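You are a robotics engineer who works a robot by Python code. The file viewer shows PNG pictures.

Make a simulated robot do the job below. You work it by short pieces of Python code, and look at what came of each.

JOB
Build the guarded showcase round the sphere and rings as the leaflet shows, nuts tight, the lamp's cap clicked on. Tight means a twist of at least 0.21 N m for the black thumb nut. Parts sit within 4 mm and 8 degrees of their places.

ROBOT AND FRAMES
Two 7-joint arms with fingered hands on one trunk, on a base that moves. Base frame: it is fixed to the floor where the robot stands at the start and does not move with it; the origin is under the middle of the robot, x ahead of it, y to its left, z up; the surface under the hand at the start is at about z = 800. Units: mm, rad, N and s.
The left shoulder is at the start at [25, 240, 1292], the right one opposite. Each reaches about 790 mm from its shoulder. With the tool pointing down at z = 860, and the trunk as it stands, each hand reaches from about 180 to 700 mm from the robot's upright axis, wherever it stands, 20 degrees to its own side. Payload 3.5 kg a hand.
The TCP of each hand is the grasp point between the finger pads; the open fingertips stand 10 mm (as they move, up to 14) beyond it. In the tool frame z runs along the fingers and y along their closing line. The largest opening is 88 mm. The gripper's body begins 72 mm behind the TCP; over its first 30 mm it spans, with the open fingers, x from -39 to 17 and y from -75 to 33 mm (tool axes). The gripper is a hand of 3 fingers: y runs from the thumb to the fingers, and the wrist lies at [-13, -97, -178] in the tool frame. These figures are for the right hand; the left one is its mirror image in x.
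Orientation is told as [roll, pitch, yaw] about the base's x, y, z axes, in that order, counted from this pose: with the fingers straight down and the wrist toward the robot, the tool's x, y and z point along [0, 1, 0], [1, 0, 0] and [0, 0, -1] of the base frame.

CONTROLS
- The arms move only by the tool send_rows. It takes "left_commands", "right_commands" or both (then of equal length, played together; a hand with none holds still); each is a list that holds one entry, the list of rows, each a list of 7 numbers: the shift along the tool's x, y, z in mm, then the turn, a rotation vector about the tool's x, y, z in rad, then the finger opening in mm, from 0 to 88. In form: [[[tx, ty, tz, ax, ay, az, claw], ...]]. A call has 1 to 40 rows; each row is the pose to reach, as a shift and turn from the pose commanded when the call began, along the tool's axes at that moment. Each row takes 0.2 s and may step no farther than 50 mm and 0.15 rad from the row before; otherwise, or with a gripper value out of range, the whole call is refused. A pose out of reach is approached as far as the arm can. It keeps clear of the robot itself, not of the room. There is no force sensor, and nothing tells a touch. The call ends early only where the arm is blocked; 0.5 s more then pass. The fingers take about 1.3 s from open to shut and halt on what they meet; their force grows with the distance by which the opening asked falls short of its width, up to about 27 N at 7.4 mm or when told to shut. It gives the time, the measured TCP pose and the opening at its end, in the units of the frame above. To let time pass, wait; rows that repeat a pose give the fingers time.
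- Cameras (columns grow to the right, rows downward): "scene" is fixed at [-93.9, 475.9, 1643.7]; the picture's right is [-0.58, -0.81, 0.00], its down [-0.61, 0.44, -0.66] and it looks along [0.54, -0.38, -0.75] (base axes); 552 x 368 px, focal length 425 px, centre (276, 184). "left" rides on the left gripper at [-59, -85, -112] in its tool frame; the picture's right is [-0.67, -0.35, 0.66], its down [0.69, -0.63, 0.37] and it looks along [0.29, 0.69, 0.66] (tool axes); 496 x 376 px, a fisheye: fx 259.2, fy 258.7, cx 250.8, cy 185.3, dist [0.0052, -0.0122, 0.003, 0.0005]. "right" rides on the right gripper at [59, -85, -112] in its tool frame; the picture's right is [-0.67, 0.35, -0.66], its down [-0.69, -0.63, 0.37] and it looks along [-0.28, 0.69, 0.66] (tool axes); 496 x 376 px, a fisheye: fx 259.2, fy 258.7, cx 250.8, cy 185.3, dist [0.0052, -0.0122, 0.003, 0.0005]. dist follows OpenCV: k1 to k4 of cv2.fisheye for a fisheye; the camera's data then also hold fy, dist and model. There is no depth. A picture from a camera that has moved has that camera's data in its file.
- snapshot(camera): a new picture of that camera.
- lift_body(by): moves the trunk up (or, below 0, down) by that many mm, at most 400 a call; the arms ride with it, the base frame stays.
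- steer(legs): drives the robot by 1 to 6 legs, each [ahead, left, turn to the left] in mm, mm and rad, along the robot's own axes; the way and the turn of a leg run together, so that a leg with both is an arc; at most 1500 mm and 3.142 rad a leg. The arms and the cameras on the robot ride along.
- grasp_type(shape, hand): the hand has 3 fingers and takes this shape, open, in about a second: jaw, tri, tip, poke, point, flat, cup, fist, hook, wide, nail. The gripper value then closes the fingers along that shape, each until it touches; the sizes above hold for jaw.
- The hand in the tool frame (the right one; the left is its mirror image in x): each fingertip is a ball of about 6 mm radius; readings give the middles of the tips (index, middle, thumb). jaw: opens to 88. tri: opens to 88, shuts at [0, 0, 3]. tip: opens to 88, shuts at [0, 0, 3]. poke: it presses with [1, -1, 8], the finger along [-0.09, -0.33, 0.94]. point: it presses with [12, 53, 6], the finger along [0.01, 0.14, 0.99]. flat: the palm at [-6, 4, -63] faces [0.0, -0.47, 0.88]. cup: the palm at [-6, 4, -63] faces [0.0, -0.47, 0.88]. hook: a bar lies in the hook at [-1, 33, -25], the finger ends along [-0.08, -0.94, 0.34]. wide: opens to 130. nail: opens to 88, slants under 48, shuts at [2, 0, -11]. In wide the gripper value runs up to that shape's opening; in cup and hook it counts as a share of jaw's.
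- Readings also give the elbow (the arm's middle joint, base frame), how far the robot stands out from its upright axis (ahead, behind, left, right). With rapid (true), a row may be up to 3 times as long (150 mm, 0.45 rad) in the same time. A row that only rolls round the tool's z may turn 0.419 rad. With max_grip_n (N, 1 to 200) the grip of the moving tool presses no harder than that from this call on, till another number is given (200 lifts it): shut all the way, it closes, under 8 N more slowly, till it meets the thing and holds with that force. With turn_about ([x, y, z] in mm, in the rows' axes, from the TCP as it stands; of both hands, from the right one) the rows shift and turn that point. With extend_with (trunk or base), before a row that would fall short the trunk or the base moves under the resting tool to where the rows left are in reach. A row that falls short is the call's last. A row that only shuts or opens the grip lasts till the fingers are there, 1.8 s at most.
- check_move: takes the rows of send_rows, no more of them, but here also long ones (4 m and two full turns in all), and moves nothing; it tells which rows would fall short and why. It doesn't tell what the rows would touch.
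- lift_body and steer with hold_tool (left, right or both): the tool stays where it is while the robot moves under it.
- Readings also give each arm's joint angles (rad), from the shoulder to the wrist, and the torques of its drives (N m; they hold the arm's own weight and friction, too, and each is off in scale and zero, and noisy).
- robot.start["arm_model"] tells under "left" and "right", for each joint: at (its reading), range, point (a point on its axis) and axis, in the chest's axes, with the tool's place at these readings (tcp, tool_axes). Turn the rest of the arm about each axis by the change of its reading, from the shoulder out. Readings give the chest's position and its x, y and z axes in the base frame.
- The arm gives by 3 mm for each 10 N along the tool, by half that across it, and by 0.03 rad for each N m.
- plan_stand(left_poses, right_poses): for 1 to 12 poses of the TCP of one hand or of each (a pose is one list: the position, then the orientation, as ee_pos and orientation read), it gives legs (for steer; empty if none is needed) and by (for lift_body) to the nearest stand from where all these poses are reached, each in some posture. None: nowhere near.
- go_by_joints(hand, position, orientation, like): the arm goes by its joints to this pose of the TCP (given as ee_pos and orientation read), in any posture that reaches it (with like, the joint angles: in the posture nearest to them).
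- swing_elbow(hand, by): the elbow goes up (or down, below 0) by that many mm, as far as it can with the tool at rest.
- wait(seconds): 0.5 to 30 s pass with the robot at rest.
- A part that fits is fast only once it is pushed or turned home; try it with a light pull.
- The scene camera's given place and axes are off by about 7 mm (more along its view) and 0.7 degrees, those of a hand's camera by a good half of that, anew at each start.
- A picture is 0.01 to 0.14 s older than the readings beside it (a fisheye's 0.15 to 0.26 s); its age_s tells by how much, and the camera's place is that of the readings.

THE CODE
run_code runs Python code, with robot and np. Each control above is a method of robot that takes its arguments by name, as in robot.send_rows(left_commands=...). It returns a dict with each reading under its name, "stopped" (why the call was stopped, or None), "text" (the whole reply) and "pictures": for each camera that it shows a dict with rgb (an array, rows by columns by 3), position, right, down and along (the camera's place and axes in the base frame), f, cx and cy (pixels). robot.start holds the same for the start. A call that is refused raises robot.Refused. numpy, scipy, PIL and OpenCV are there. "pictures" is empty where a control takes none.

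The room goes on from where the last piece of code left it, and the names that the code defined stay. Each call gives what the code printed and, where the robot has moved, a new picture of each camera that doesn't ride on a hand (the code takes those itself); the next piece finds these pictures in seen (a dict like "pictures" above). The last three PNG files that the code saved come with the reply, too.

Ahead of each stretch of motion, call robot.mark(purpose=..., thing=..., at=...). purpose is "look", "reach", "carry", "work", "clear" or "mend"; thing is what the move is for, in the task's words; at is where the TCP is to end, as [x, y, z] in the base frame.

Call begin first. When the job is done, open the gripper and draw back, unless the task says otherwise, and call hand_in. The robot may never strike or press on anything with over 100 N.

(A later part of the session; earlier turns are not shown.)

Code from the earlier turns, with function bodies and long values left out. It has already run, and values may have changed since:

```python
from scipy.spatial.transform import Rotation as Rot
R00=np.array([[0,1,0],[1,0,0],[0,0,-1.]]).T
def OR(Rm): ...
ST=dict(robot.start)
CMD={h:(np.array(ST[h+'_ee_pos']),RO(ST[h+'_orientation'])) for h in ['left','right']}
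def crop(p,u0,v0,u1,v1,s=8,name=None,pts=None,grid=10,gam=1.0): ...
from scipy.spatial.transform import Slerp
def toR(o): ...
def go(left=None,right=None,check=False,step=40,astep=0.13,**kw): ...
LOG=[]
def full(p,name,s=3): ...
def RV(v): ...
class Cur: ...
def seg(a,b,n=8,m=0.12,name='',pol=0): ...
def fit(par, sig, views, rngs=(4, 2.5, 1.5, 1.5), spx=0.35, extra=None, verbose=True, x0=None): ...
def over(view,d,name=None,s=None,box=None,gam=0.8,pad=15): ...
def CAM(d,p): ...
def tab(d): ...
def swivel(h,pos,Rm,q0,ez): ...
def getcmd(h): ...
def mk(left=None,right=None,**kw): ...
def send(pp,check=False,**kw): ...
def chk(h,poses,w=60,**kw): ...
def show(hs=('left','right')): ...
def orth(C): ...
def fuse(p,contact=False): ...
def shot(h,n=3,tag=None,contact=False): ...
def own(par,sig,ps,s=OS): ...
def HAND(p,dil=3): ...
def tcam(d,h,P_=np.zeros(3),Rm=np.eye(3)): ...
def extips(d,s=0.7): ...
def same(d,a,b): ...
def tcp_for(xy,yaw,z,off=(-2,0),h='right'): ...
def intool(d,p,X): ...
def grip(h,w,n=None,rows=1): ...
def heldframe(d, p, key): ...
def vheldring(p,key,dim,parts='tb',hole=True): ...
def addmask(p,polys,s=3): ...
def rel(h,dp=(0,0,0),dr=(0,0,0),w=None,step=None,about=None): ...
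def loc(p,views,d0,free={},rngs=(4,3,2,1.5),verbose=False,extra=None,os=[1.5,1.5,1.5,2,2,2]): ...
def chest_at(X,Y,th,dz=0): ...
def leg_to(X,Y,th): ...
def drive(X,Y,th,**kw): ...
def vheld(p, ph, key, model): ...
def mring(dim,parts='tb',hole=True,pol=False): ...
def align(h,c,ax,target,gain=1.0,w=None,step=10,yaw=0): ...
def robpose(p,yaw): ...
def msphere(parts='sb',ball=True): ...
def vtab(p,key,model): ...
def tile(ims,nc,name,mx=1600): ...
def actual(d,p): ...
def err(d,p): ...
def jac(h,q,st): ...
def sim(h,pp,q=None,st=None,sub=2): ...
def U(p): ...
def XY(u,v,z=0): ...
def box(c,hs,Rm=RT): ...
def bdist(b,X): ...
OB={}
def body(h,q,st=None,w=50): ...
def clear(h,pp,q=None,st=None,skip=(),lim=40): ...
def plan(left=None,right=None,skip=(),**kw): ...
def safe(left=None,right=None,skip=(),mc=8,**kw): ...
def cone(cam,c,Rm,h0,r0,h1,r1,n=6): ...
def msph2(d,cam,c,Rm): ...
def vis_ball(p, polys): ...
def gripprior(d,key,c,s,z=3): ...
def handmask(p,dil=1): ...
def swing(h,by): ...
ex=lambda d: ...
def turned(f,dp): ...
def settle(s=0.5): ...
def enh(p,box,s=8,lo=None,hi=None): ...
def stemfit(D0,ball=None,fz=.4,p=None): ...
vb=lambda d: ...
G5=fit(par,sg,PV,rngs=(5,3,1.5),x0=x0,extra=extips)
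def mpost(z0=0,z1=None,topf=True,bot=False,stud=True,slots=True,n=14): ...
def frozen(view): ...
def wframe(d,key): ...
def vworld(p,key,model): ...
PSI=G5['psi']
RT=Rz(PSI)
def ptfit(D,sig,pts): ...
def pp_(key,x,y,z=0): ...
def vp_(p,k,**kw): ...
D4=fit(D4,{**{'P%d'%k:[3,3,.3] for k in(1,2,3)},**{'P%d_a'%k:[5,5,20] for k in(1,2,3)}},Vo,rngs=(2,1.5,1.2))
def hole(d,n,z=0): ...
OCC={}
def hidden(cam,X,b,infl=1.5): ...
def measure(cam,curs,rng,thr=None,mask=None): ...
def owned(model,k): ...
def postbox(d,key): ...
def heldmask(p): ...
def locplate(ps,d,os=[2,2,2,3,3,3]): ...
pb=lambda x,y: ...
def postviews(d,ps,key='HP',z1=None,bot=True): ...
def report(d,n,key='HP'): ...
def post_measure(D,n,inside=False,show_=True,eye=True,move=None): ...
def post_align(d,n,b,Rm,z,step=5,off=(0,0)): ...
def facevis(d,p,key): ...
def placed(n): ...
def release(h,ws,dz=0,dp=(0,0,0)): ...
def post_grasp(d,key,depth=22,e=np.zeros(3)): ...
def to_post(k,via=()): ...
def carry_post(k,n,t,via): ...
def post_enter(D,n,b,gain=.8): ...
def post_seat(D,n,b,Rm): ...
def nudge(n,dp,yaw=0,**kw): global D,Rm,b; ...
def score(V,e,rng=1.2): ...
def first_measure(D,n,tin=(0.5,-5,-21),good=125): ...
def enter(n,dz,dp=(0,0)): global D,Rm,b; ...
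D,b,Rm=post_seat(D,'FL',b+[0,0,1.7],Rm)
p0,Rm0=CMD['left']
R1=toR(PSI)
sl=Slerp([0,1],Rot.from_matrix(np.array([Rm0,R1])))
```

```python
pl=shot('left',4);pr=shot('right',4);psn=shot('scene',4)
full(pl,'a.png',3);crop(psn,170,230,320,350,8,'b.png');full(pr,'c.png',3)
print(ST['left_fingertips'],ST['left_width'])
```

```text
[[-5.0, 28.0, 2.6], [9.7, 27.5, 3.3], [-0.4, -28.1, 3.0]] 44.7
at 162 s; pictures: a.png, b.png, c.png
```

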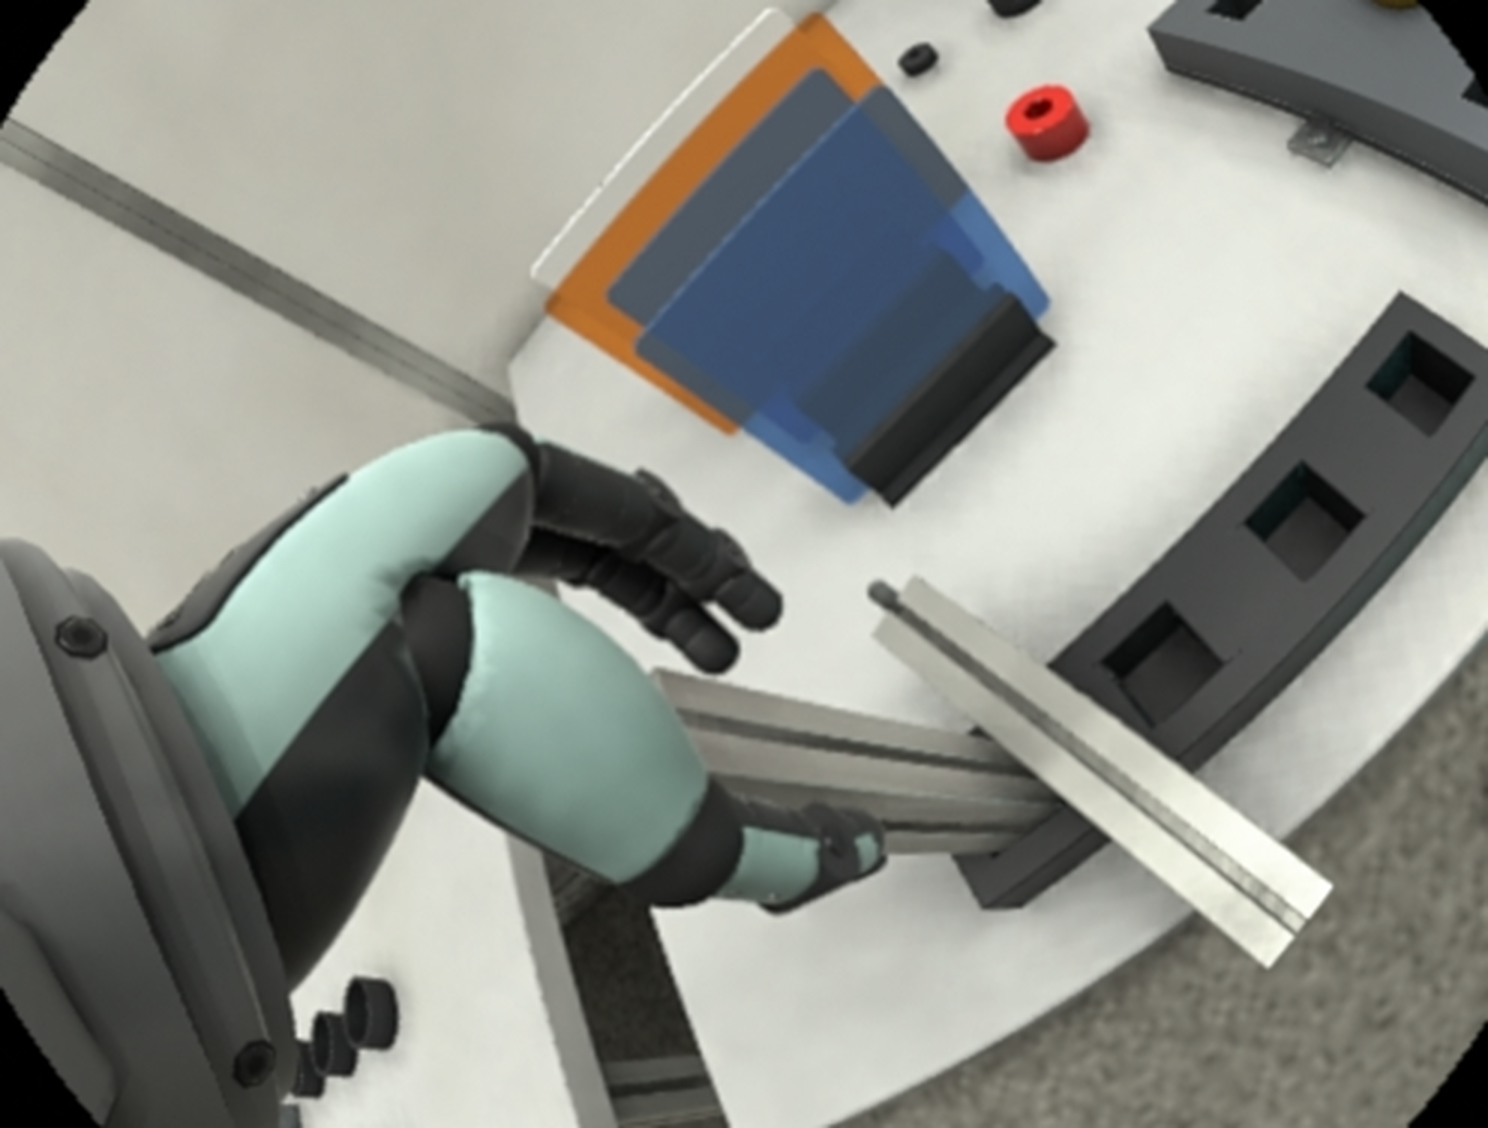

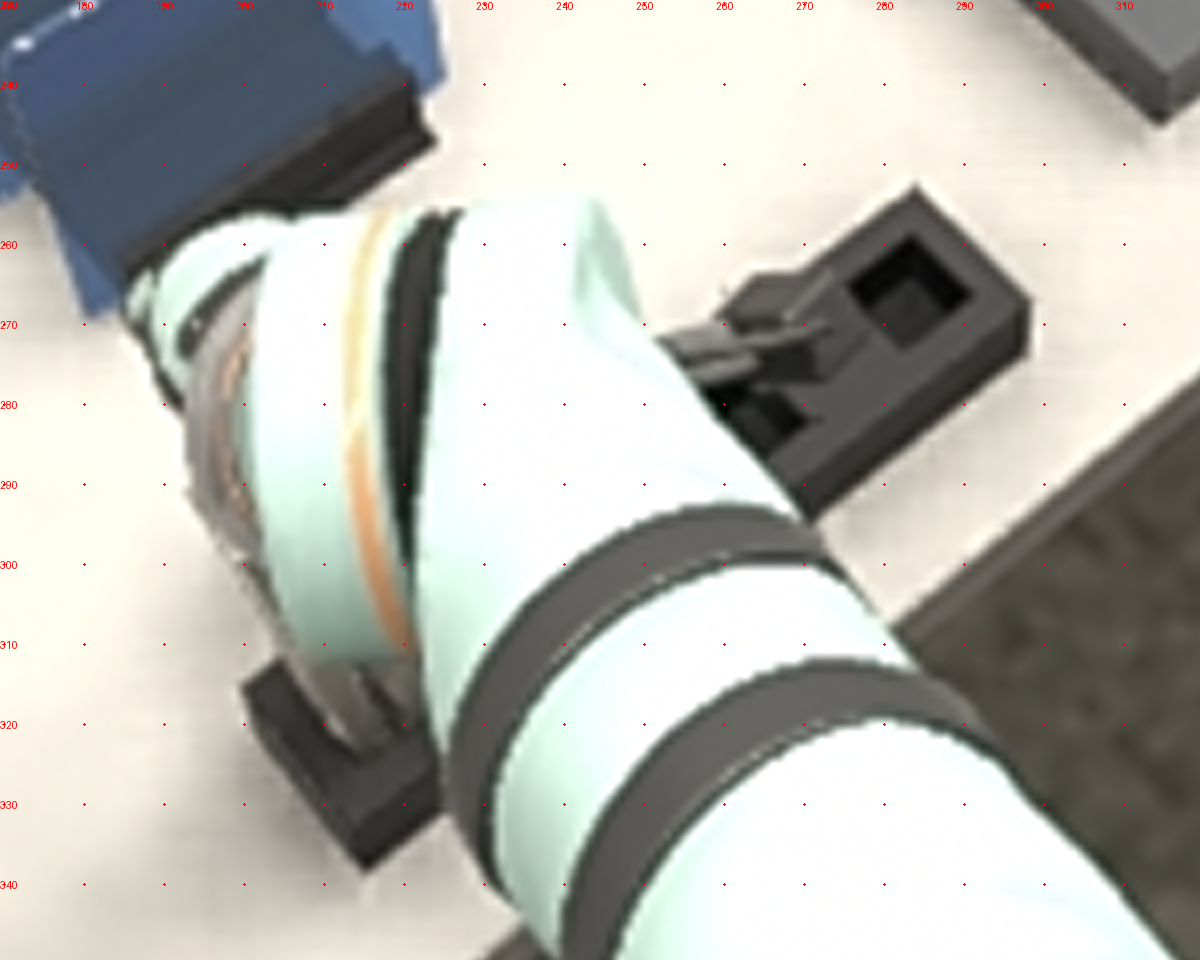

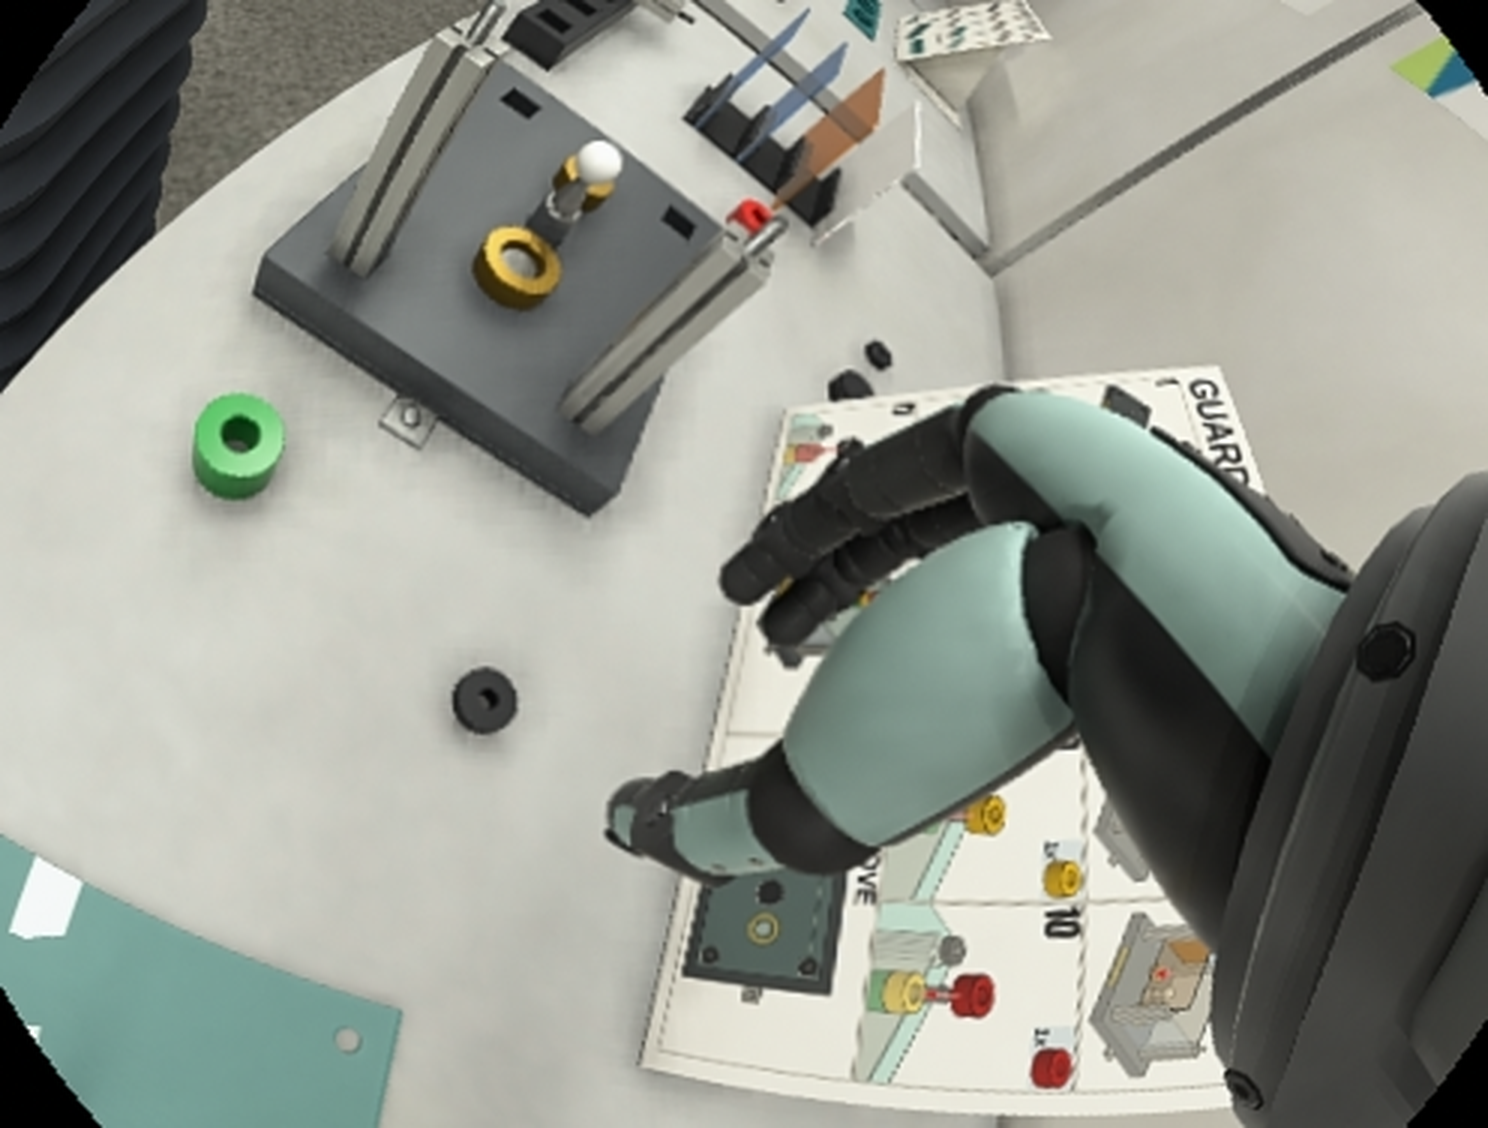

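```python
print(pl['position'],pl['id'],pr['id'])
tile([crop(pr,185,0,245,30,14),crop(pl,200,180,450,330,5)],1,'a.png')
print({k:D4[k] for k in D4 if k[0]=='P'})
print({k:OB[k][:2] for k in OB})
```

```text
[ 194.17  293.35 1047.97] 150 151
{'Pa': np.float64(11.856378340898306), 'Psw': np.float64(2.0821201823603497), 'PL': 140.0, 'P4': array([286.68, 198.89, 957.72]), 'P4_a': array([-126.24,  -13.59,   -7.69]), 'P3': array([280.62, 241.32, 958.31]), 'P3_a': array([0., 0., 0.]), 'P2': array([275.01, 301.42, 958.31]), 'P2_a': array([0., 0., 0.]), 'P1': array([269.43, 361.29, 958.32]), 'P1_a': array([0., 0., 0.])}
{'leaflet': (array([ 714.43, -193.97,  936.53]), array([  4., 211., 150.])), 'table': (array([584.02, -14.92, 780.  ]), array([340., 610.,  20.])), 'wall': (array([ 965.67,   91.59, 1000.  ]), array([  50., 2000., 1000.])), 'plate': (array([418.18, -48.51, 814.52]), array([105., 135.,  15.])), 'rp1': (array([269.43, 361.29, 890.  ]), array([13., 13., 89.])), 'pb1': (array([430., 305., 866.]), array([ 4., 62., 66.])), 'pb2': (array([481.  , 309.85, 866.  ]), array([ 4., 62., 66.])), 'po': (array([532.  , 314.69, 866.  ]), array([ 4., 92., 66.])), 'pg': (array([583.  , 319.54, 866.  ]), array([ 4., 92., 66.])), 'stem': (array([ 445., -525.,  845.]), array([ 8.,  8., 45.])), 'sphere': (array([418.2, -48.5, 865. ]), array([12., 12., 37.])), 'postFR': (array([ 497.53, -141.13,  904.11]), array([13., 13., 76.])), 'postNR': (array([ 357.92, -153.98,  904.11]), array([13., 13., 76.])), 'postFL': (array([479.21,  58.03, 904.11]), array([13., 13., 76.]))}
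at 162 s; pictures: a.png
```

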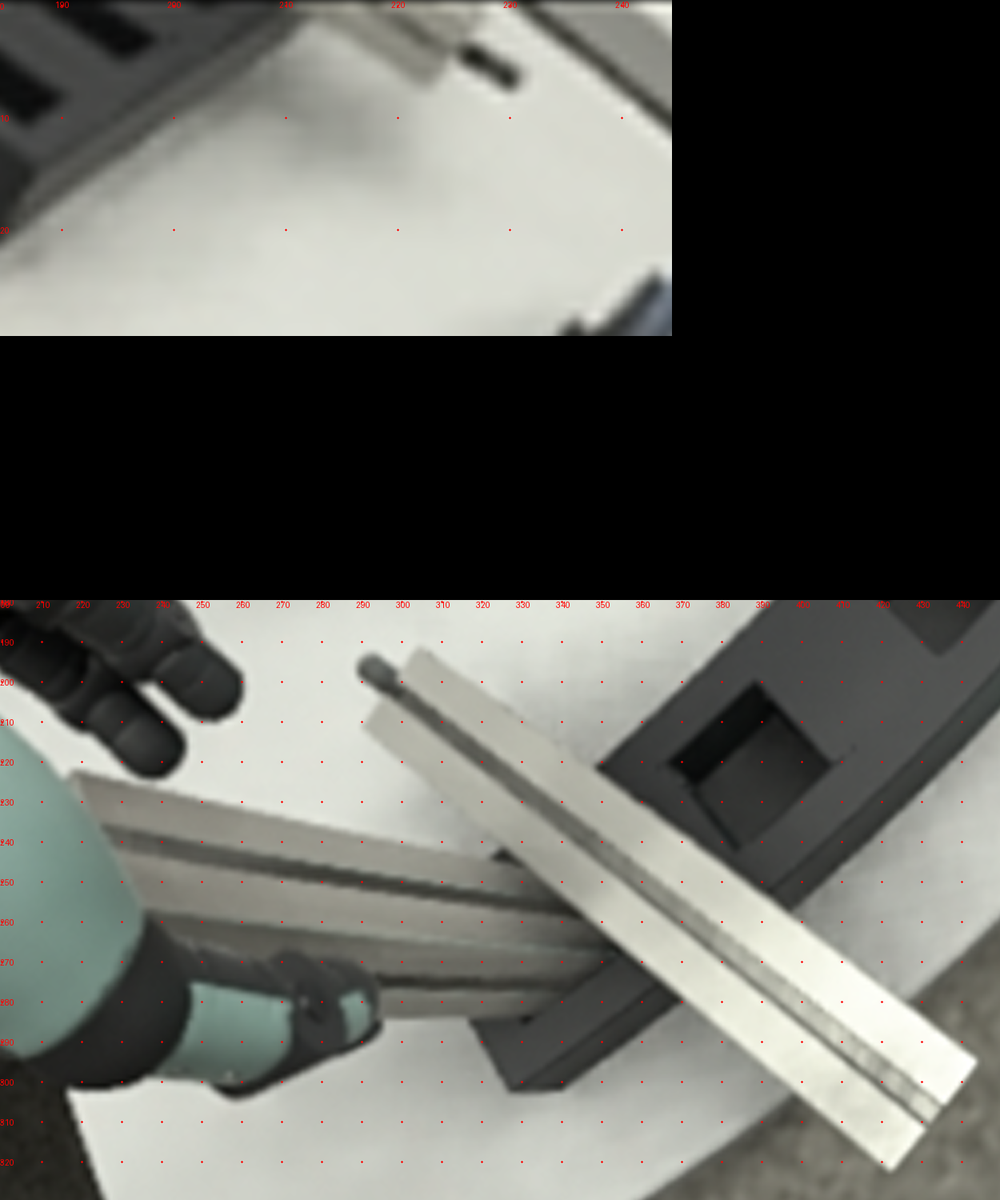

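```python
heldmask(pl);handmask(pl);handmask(pr);OCC.pop('postFL',None);OB.pop('postFL',None)
d=dict(D);d=locplate([pr],d)
R0=RT@RV([0,np.pi/2,0])   # post z -> +u ; post x -> -z
def lframe(d,key='FP'): return np.array(d[key]),RV(np.array(d[key+'_a'])/1000)@R0
a=d['Pa'];L=d['PL'];print(L,a)
d['FP']=np.array([330,335,836.]);d['FP_a']=np.zeros(3);d['o%d'%pl['id']]=np.zeros(6)
P=lambda x,y,z:(lambda d:lframe(d)[0]+lframe(d)[1]@np.array([x,y,z],float))
pts=[(pl,(304.7,191.3),P(-a,-a,0)),(pl,(290.3,210.5),P(-a,a,0)),(pl,(443.8,294.8),P(-a,-a,-L)),(pl,(422.2,322),P(-a,a,-L)),(pr,(222.6,7.3),P(a,-a,0)),(pr,(230.4,6.6),P(0,0,20))]
d=ptfit(d,dict(FP=30,FP_a=300),pts);c,Rf=lframe(d);print(c,d['FP_a'],U(c),U(c-Rf[:,2]*L))
def mly(d,cam,c,Rm):
    a,sw,L=d['Pa'],d['Psw'],d['PL'];T=lambda x,y,z:c+Rm@np.array([x,y,z],float);o=[]
    for y in(-a,a,-sw,sw):o.append(seg(T(-a,y,0),T(-a,y,-L),16,.03))
    for z in(0,-L):
        o+=[seg(T(-a,-a,z),T(-a,-sw,z),4,.2),seg(T(-a,a,z),T(-a,sw,z),4,.2)]
    return o
vl=lambda d:(CAM(d,pl),mly(d,None,*lframe(d)))
def vr(d):
    c,Rm=lframe(d);T=lambda x,y,z:c+Rm@np.array([x,y,z],float)
    return CAM(d,pr),[seg(T(a,-a,-2),T(a,-a,-40),8),seg(T(a,-a,0),T(-a,-a,0),4,.2)]
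d=fit(d,dict(FP=5,FP_a=60),[vl,vr],rngs=(3,2,1.5));c,Rf=lframe(d);print('top',c,U(c),'foot',U(c-Rf[:,2]*L))
tile([over(vl,d),over(vr,d)],2,'a.png');DF=d
print('rack holes',[U(D4['P%d'%k]) for k in(1,2,3)])
```

```text
154.8226338143784 11.867975417134152
pt resid [ 0.  -0.4 -0.6  0.2  0.1  0.2  0.3  0.2 -0.2  1.   0.2  0.8]
[336.76 356.27 839.72] [ 60.57 -15.58 253.15] [367.99 323.91 839.72] [218.13 285.26 835.35]
n/med px [(78, 0.21), (10, 0.51)]
  FP [336.31 355.75 839.93] ± [0.16 0.29 0.22]
  FP_a [ -5.38  21.51 257.  ] ± [23.74  9.9   1.26]
top [336.31 355.75 839.93] [367.5  323.43 839.93] foot [217.8  284.09 843.35]
rack holes [array([301.41, 335.08, 958.32]), array([301.48, 274.95, 958.31]), array([301.55, 214.59, 958.31])]
at 162 s; pictures: a.png
```

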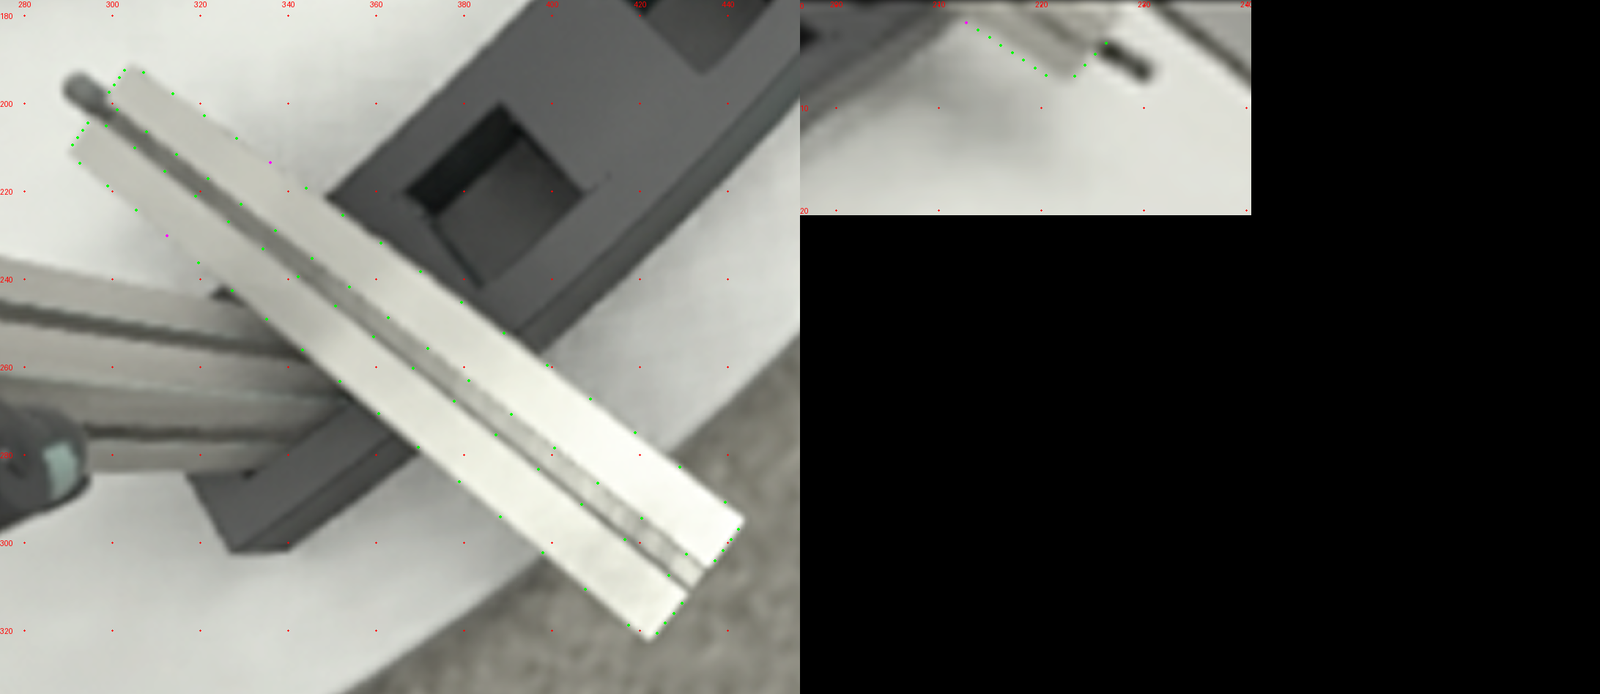

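```python
c,Rf=lframe(DF);OCC['FP']=(c-Rf[:,2]*L/2,np.array([a,a,L/2]),Rf);OB['fallen']=(c-Rf[:,2]*(L/2-10),np.array([a,a,L/2+10]),Rf)
d=dict(DF);foot=np.array([269.43,361.29,803.5]);d['_vis']=dict(d['_vis']);d['_vis'][pl['id']]=[False,True,True,False]
def p1set(d,t):
    d['P1_a']=np.array(t,float);d['P1']=np.zeros(3);Rm=wframe(d,'P1')[1];d['P1']=foot+[0,0,13]+Rm[:,2]*(L-13)
v=vworld(pl,'P1',mpost(z1=L-27,stud=False,topf=False,n=22))
C=[]
for a0 in range(-160,1,10):
    for a1 in range(-100,101,10):
        e=dict(d);p1set(e,[a0,a1,0]);C.append((score([v],e,2),a0,a1))
C.sort(reverse=True);print(C[:5])
p1set(d,[C[0][1],C[0][2],0])
def ex1(d):
    c,Rm=wframe(d,'P1');return (c-Rm[:,2]*(L-13)-foot-[0,0,13])/[1.5,1.5,.7]
d=fit(d,dict(P1=15,P1_a=[60,60,60]),[v],rngs=(3,2,1.5),extra=ex1);print(U(d['P1']),intool(d,pl,d['P1']),RT.T@wframe(d,'P1')[1][:,2]);over(v,d,'a.png');DP1=d
```

```text
[(np.float64(14.855906593512207), -160, 50), (np.float64(14.69276101481135), -140, 40), (np.float64(14.528768516158527), -20, -60), (np.float64(14.465964046781368), -90, -10), (np.float64(14.436121806924731), -60, -30)]
n/med px [(75, 0.11)]
  P1 [268.13 376.14 957.42] ± [0.87 0.95 0.71]
  P1_a [-112.38  -25.7     2.62] ± [10.16  8.82  6.46]
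[301.47 349.99 957.42] [ 16.9   -3.5  -21.89] [-0.02  0.11  0.99]
at 162 s; pictures: a.png
```

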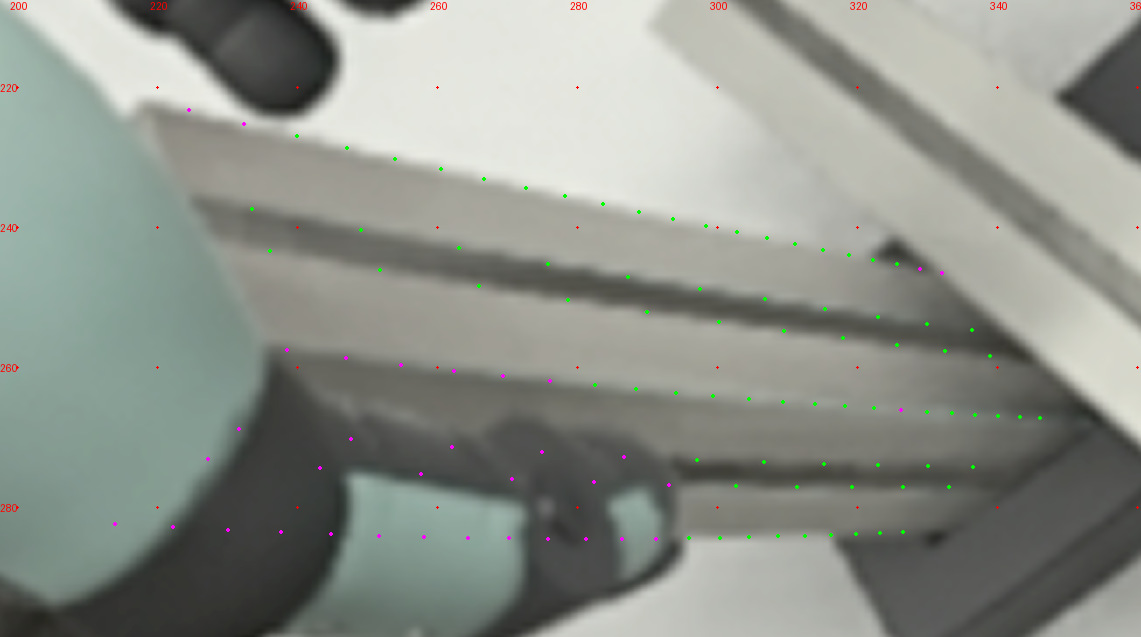

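```python
c,Rp=wframe(DP1,'P1');Rt=Rp@R00;g=c-Rt@np.array([1.0,-2.5,-22.])-err(DP1,pl)-[-1,0,0]*np.array(0.5)
print(g,OR(Rt),CMD['left'][0])
robot.mark(purpose='reach',thing='last post in the rack',at=g.tolist())
go(left=[(g,Rt,38,10)]);settle()
p=shot('left');heldmask(p);handmask(p);d=dict(DP1);d['_vis']=dict(d['_vis']);d['_vis'][p['id']]=[False,True,True,False];d['o%d'%p['id']]=np.zeros(6)
v=vworld(p,'P1',mpost(z1=L-27,stud=False,n=22));d=loc(p,[v],d,os=[2,2,1.5,10,10,20],rngs=(5,3,2,1.5));t=intool(d,p,d['P1']);print('top in tool',t);over(v,d,'a.png')
```

```text
[271.76 371.84 935.46] [-0.11 -0.01  0.1 ] [273.11 358.49 935.32]
t 162.5
left cmd [271.76 371.84 935.46] [-0.11 -0.01  0.1 ] read-cmd [-0.16  0.86 -0.06] [ 4.  2. -6.] fk-cmd [-1.73  0.52  2.01] w 37.4 
   elb [-86.8, 357.7, 1240.4] q [0.311, 1.424, -0.74, 1.656, 1.628, -0.532, 0.155] tau [10.17, 9.33, 5.69, 0.45, 0.16, 0.34, -0.19]
top in tool [  1.85  -1.91 -21.69]
at 163 s; pictures: scene, a.png
```

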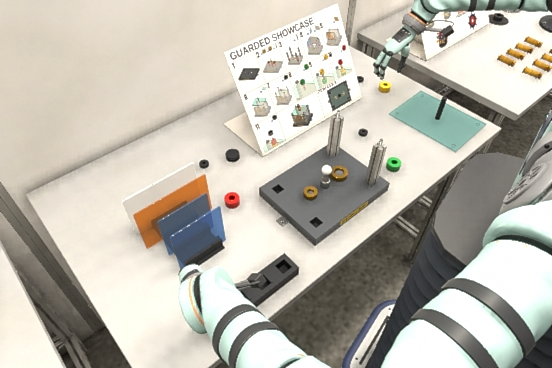

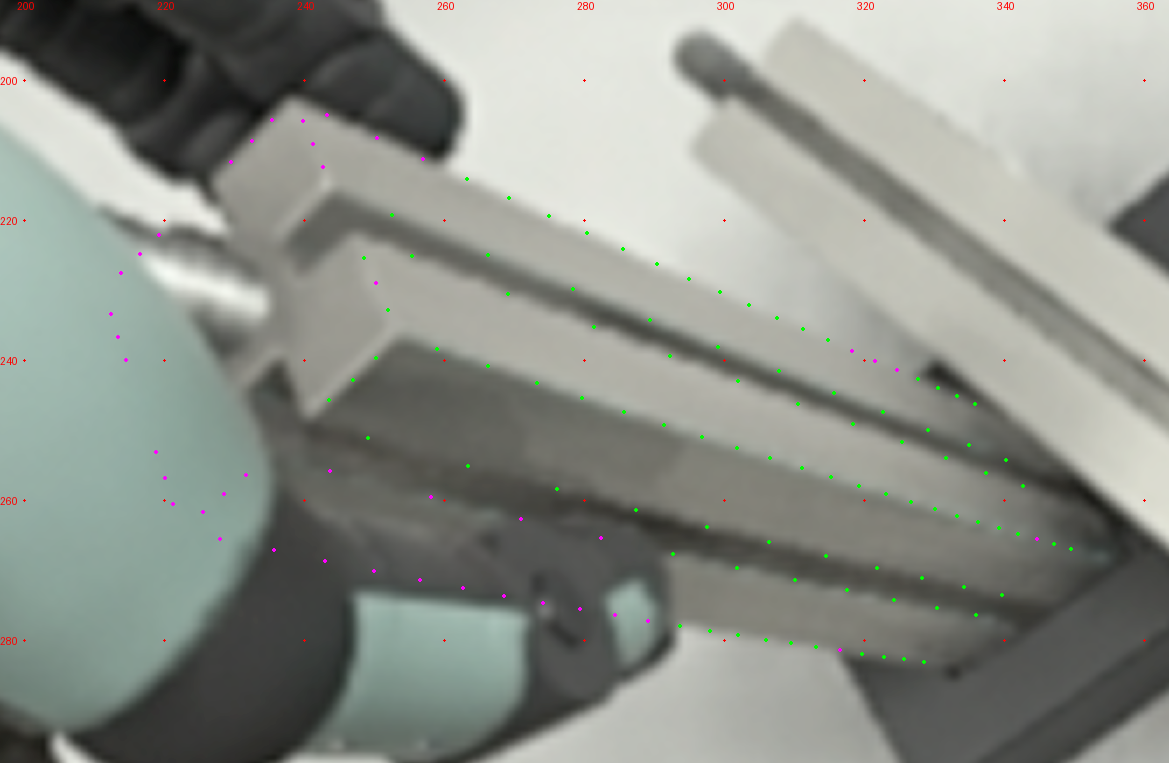

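```python
grip('left',0,8);settle();print(ST['left_width'],ST['left_fingertips'])
p=shot('left');crop(p,200,185,370,300,7,'a.png')
```

```text
grip left 20.7 [[-4.3, 15.4, 2.8], [8.3, 13.9, 2.9], [0.3, -19.2, 2.6]]
19.8 [[-4.9, 13.0, 2.9], [8.3, 13.9, 2.9], [-0.7, -16.2, 2.1]]
at 165 s; pictures: scene, a.png
```

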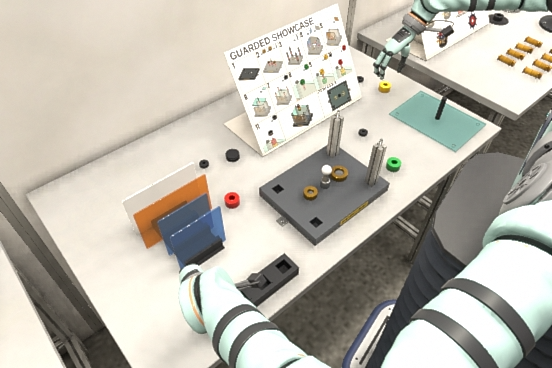

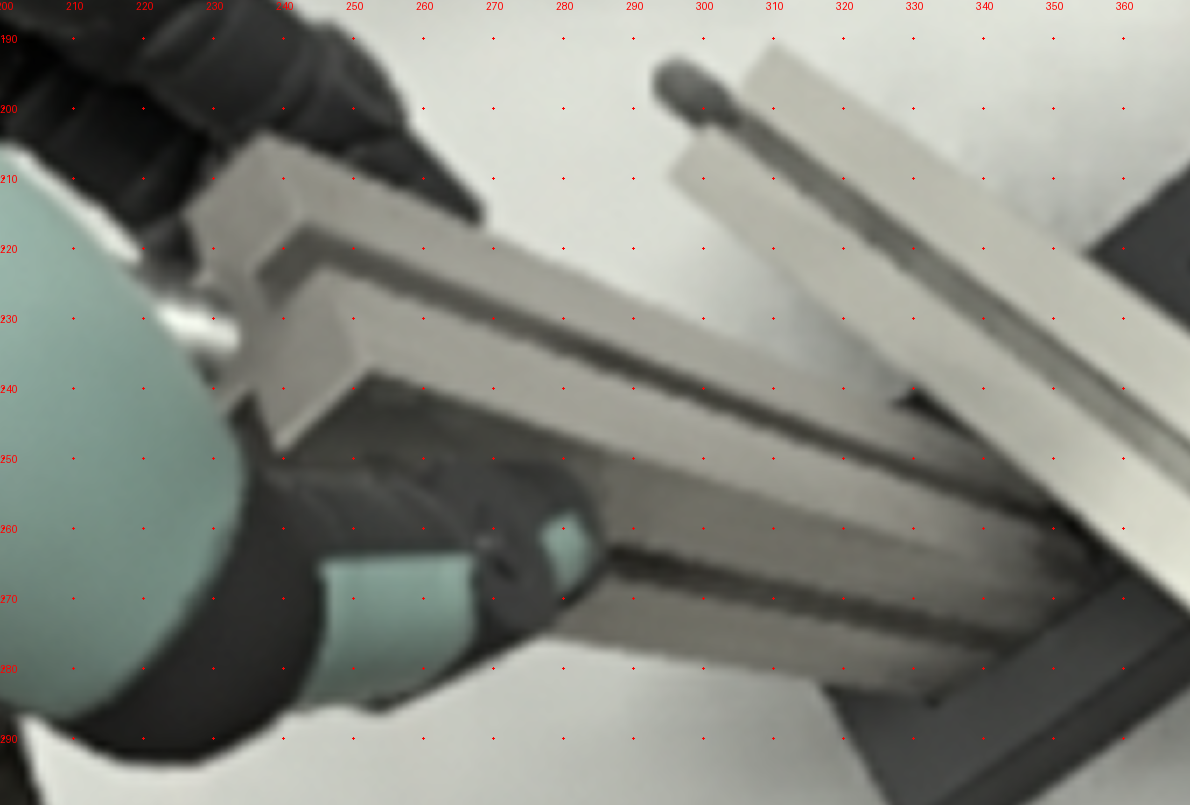

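```python
p0,Rm0=CMD['left'];hp=hole(G5,'FL');OB.pop('rp1',None)
g=tcp_for(hp[:2],PSI,972,off=(-2,-2),h='left')
robot.mark(purpose='carry',thing='post',at=[g[0],g[1],937])
safe(left=[(p0-Rm0[:,2]*32,Rm0,0,12),(p0-Rm0[:,2]*32+[0,-2,38],PSI,0,20),((292,280,1005),PSI),((400,150,995),PSI),(g,PSI,0,30)],mc=5);settle()
print(ST['left_fingertips'])
D,b,Rm=first_measure(D,'FL',tin=(2,-2,-21.5))
```

```text
17 rows: every row is in reach
  left elbow z min 1147 end [ 153.76  232.32 1147.14] q [ 0.92  0.55 -0.98  1.57  0.96 -1.42  1.31] | clear {}
t 169.5
left cmd [481.38  56.22 972.  ] [0.   0.   0.09] read-cmd [ 1.72 -0.42  0.5 ] [-1. -1. -3.] fk-cmd [ 1.15 -0.82  2.13] w 17.0 
   elb [154.4, 231.8, 1143.9] q [0.911, 0.545, -0.962, 1.587, 0.951, -1.438, 1.309] tau [21.24, 2.89, 6.13, 2.79, -0.1, 0.22, -0.25]
[[-4.6, 13.5, 2.3], [10.0, 13.2, 3.5], [0.1, -16.3, 2.5]]
Traceback (most recent call last):
  File "code124", line 6, in <module>
    D,b,Rm=first_measure(D,'FL',tin=(2,-2,-21.5))
           ~~~~~~~~~~~~~^^^^^^^^^^^^^^^^^^^^^^^^^
  File "code105", line 7, in first_measure
    pl=shot('left',4);heldmask(pl);pr=shot('right',4);handmask(pr);ps=[pl,pr]
                                                      ~~~~~~~~^^^^
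  File "code56", line 6, in handmask
    cam=tcam(GG,p['h']);roots=mir(np.array([[325,148],[325,175],[268,268.]]))
  File "code20", line 4, in tcam
    t,C=CT[h];q=dict(LOG[R0['id'] if h=='right' else L0['id']]);q['position']=P_+Rm@t;q['right'],q['down'],q['along']=(Rm@C).T
                         ~~^^^^^^
IndexError: only integers, slices (`:`), ellipsis (`...`), numpy.newaxis (`None`) and integer or boolean arrays are valid indices
at 170 s; pictures: scene
```

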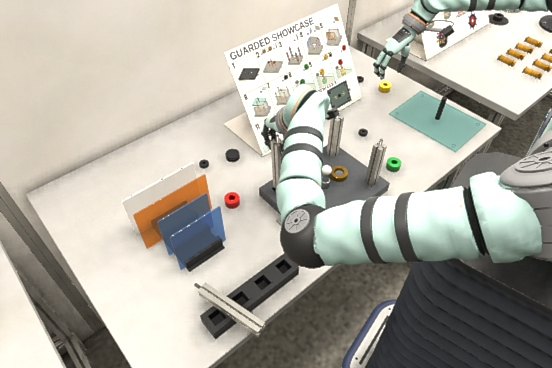

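```python
RL0=RT@RV([0,np.pi/2,0]);R0=[p for p in LOG if p['h']=='right'][0]
def lframe(d,key='FP'): return np.array(d[key]),RV(np.array(d[key+'_a'])/1000)@RL0
D,b,Rm=first_measure(D,'FL',tin=(2,-2,-21.5))
```

```text
score 129
edges [(102, 0.11), (73, 0.21)] err [ 0.39 -0.28  1.04] top in tool [  3.24  -2.26 -21.29] w 17.0
foot-hole (u,v,z) [-3.59 -2.58 10.48] tilt (u,v) [24. 23.] yaw -9 top [479.22  59.   994.32]
at 170 s; pictures: a.png
```

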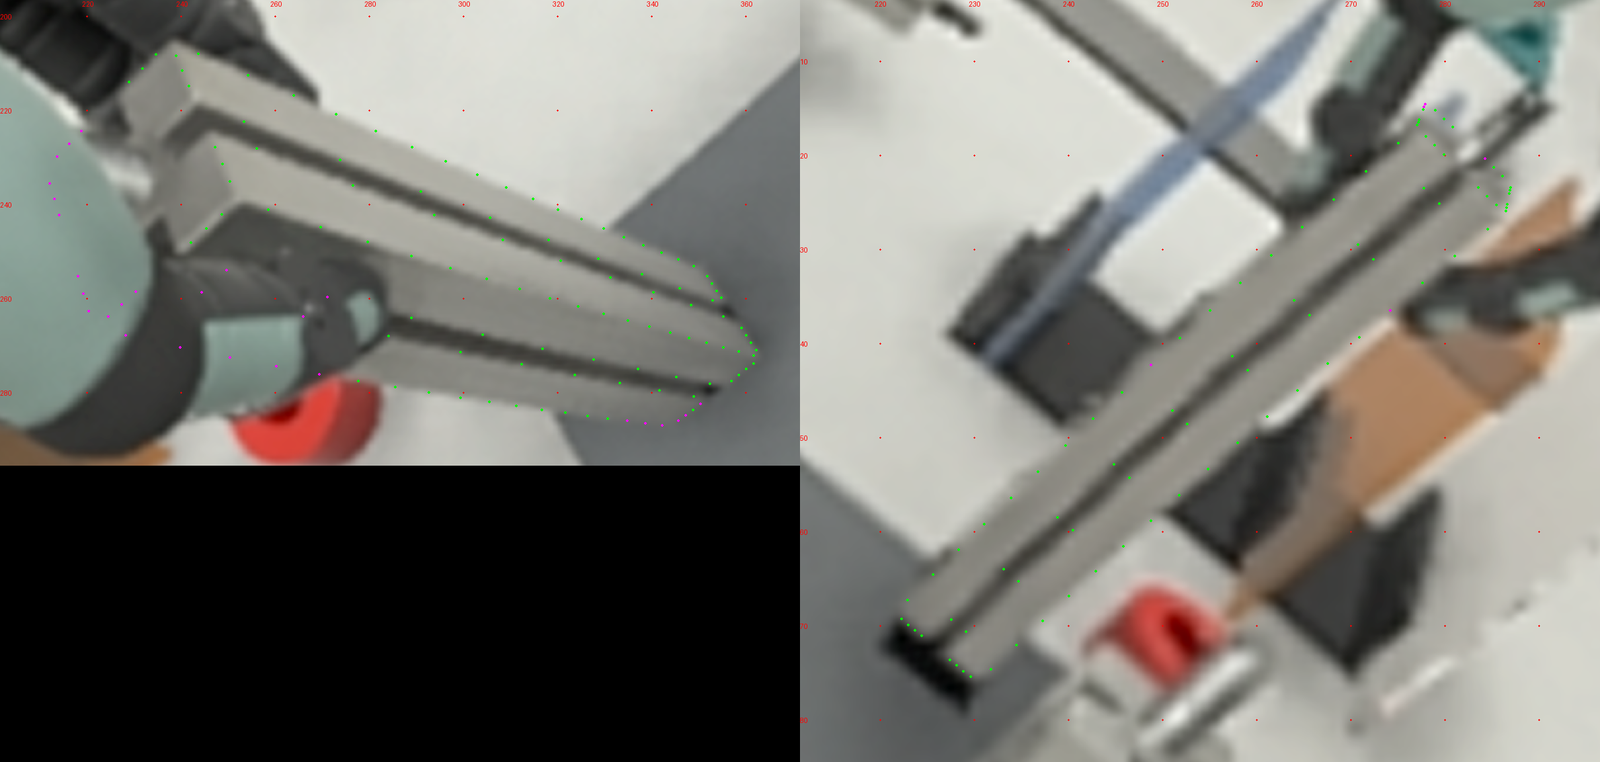

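```python
mv=post_align(D,'FL',b,Rm,1.5,step=5,off=(0,-0.4))
D,b,Rm=post_measure(D,'FL',move=mv);print(ST['left_fingertips'])
```

```text
t 171.1
left cmd [481.89  55.45 963.1 ] [ 0.02 -0.02  0.1 ] read-cmd [ 0.41 -0.75  0.4 ] [-1.  4. -3.] fk-cmd [ 0.35 -0.97  2.62] w 17.0 
   elb [152.2, 229.4, 1138.2] q [0.897, 0.532, -0.977, 1.585, 0.895, -1.436, 1.328] tau [19.95, 2.47, 5.89, 3.15, -0.13, 0.2, -0.26]
edges [(97, 0.13), (68, 0.26)] err [-0.69  0.01  1.34] top in tool [  2.9   -2.96 -21.94] w 17.0
foot-hole (u,v,z) [-1.9  -0.97  2.45] tilt (u,v) [2. 4.] yaw 11 top [477.66  57.52 986.38]
[[-4.6, 13.5, 2.3], [10.0, 13.2, 3.5], [0.1, -16.3, 2.5]]
at 172 s; pictures: scene, a.png
```

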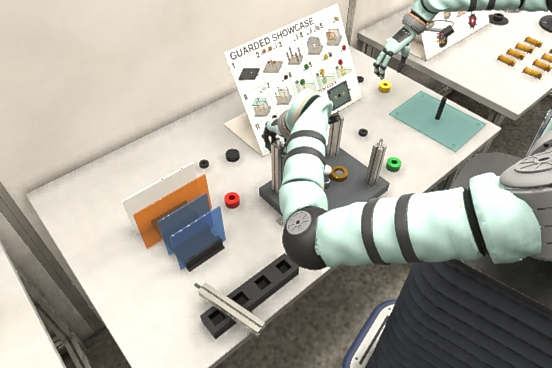

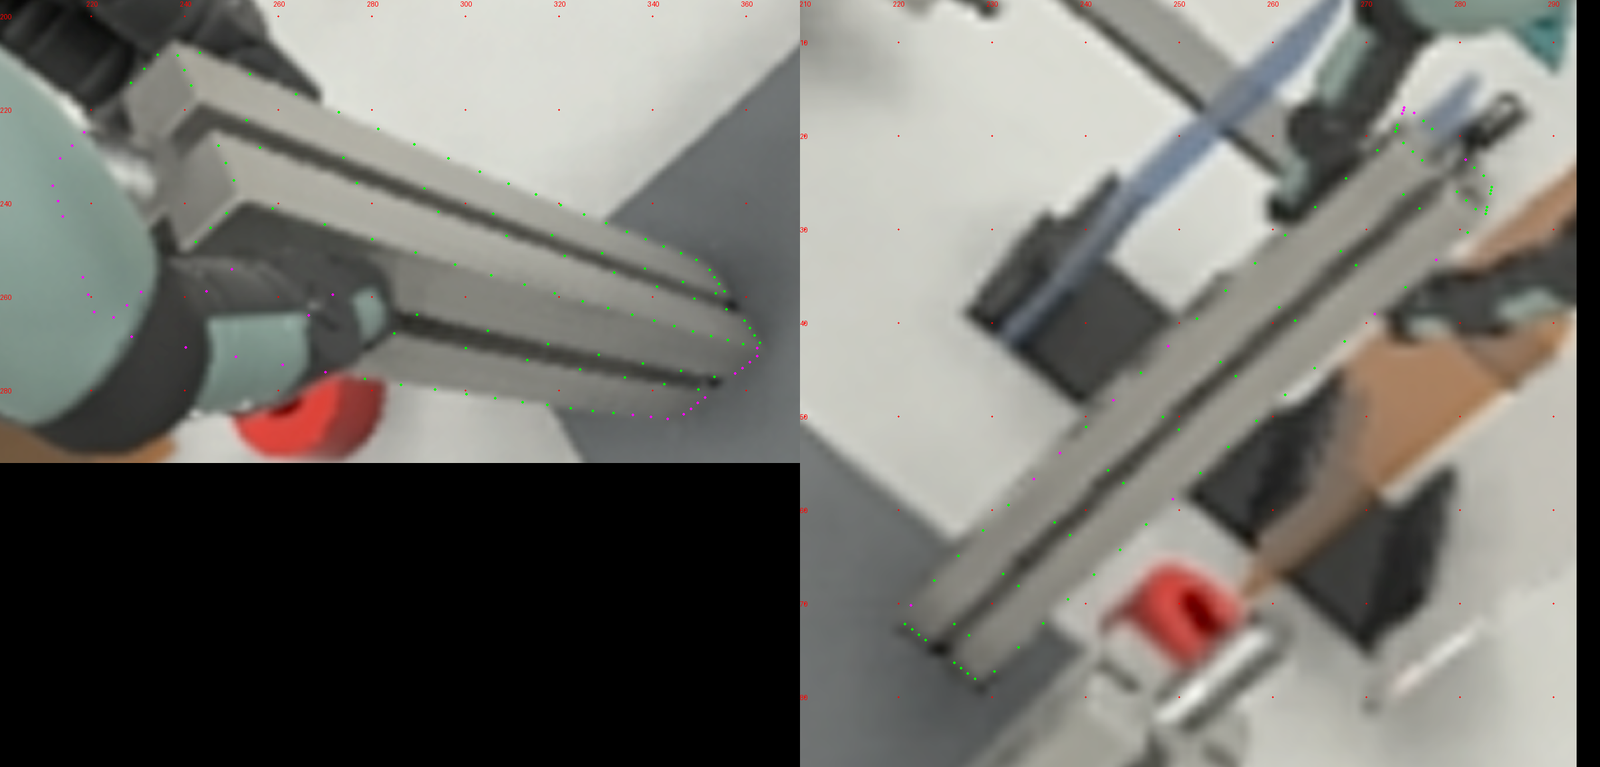

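```python
nudge('FL',[1.6,0.7,-1.2],-0.008)
```

```text
t 172.0
left cmd [483.41  56.26 961.9 ] [ 0.02 -0.02  0.09] read-cmd [-0.21  1.64  0.4 ] [-1.  4.  5.] fk-cmd [-0.19  0.2   2.3 ] w 17.0 
   elb [153.1, 230.0, 1137.9] q [0.897, 0.532, -0.977, 1.576, 0.894, -1.428, 1.319] tau [20.17, 2.03, 5.98, 3.31, -0.12, 0.17, -0.19]
edges [(95, 0.13), (72, 0.26)] err [-1.07  0.14  1.23] top in tool [  3.13  -2.5  -21.57] w 17.0
foot-hole (u,v,z) [-0.49  0.2   0.8 ] tilt (u,v) [4. 3.] yaw 9 top [479.22  58.74 984.72]
at 173 s; pictures: scene, a.png
```

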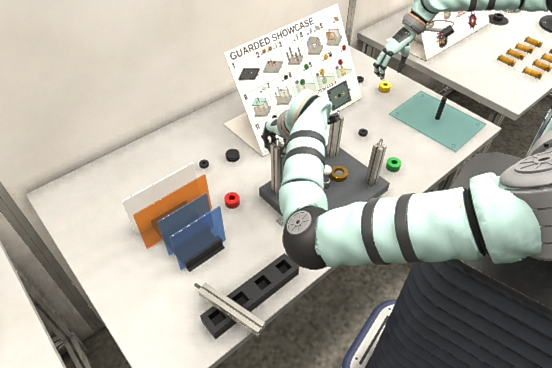

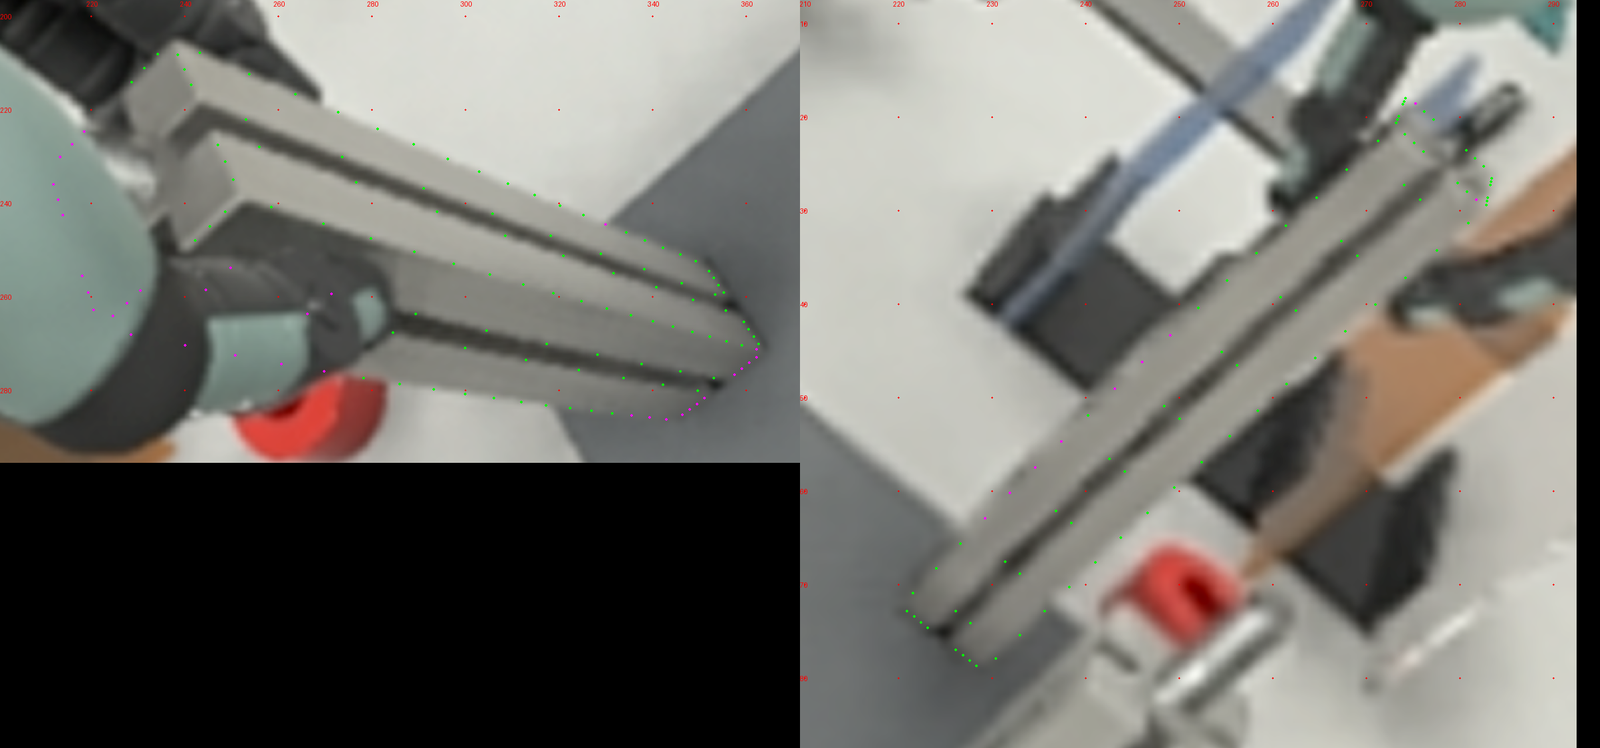

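```python
enter('FL',4.0,(0.45,-0.35))
```

```text
t 174.1
left cmd [483.89  55.95 957.9 ] [ 0.02 -0.02  0.09] read-cmd [ 0.01 -0.55  0.2 ] [-1.  2. -4.] fk-cmd [0.17 0.08 2.26] w 17.0 
   elb [149.3, 227.9, 1139.2] q [0.892, 0.529, -0.981, 1.567, 0.88, -1.407, 1.309] tau [20.4, 2.62, 5.7, 3.34, -0.13, 0.16, -0.23]
edges [(88, 0.14), (67, 0.15)] err [-0.27  0.01 -0.3 ] top in tool [  3.09  -2.23 -21.06] w 17.0
foot-hole (u,v,z) [ 0.37 -0.08 -5.26] tilt (u,v) [8. 2.] yaw -1 top [480.72  58.35 978.66]
at 174 s; pictures: scene, a.png
```

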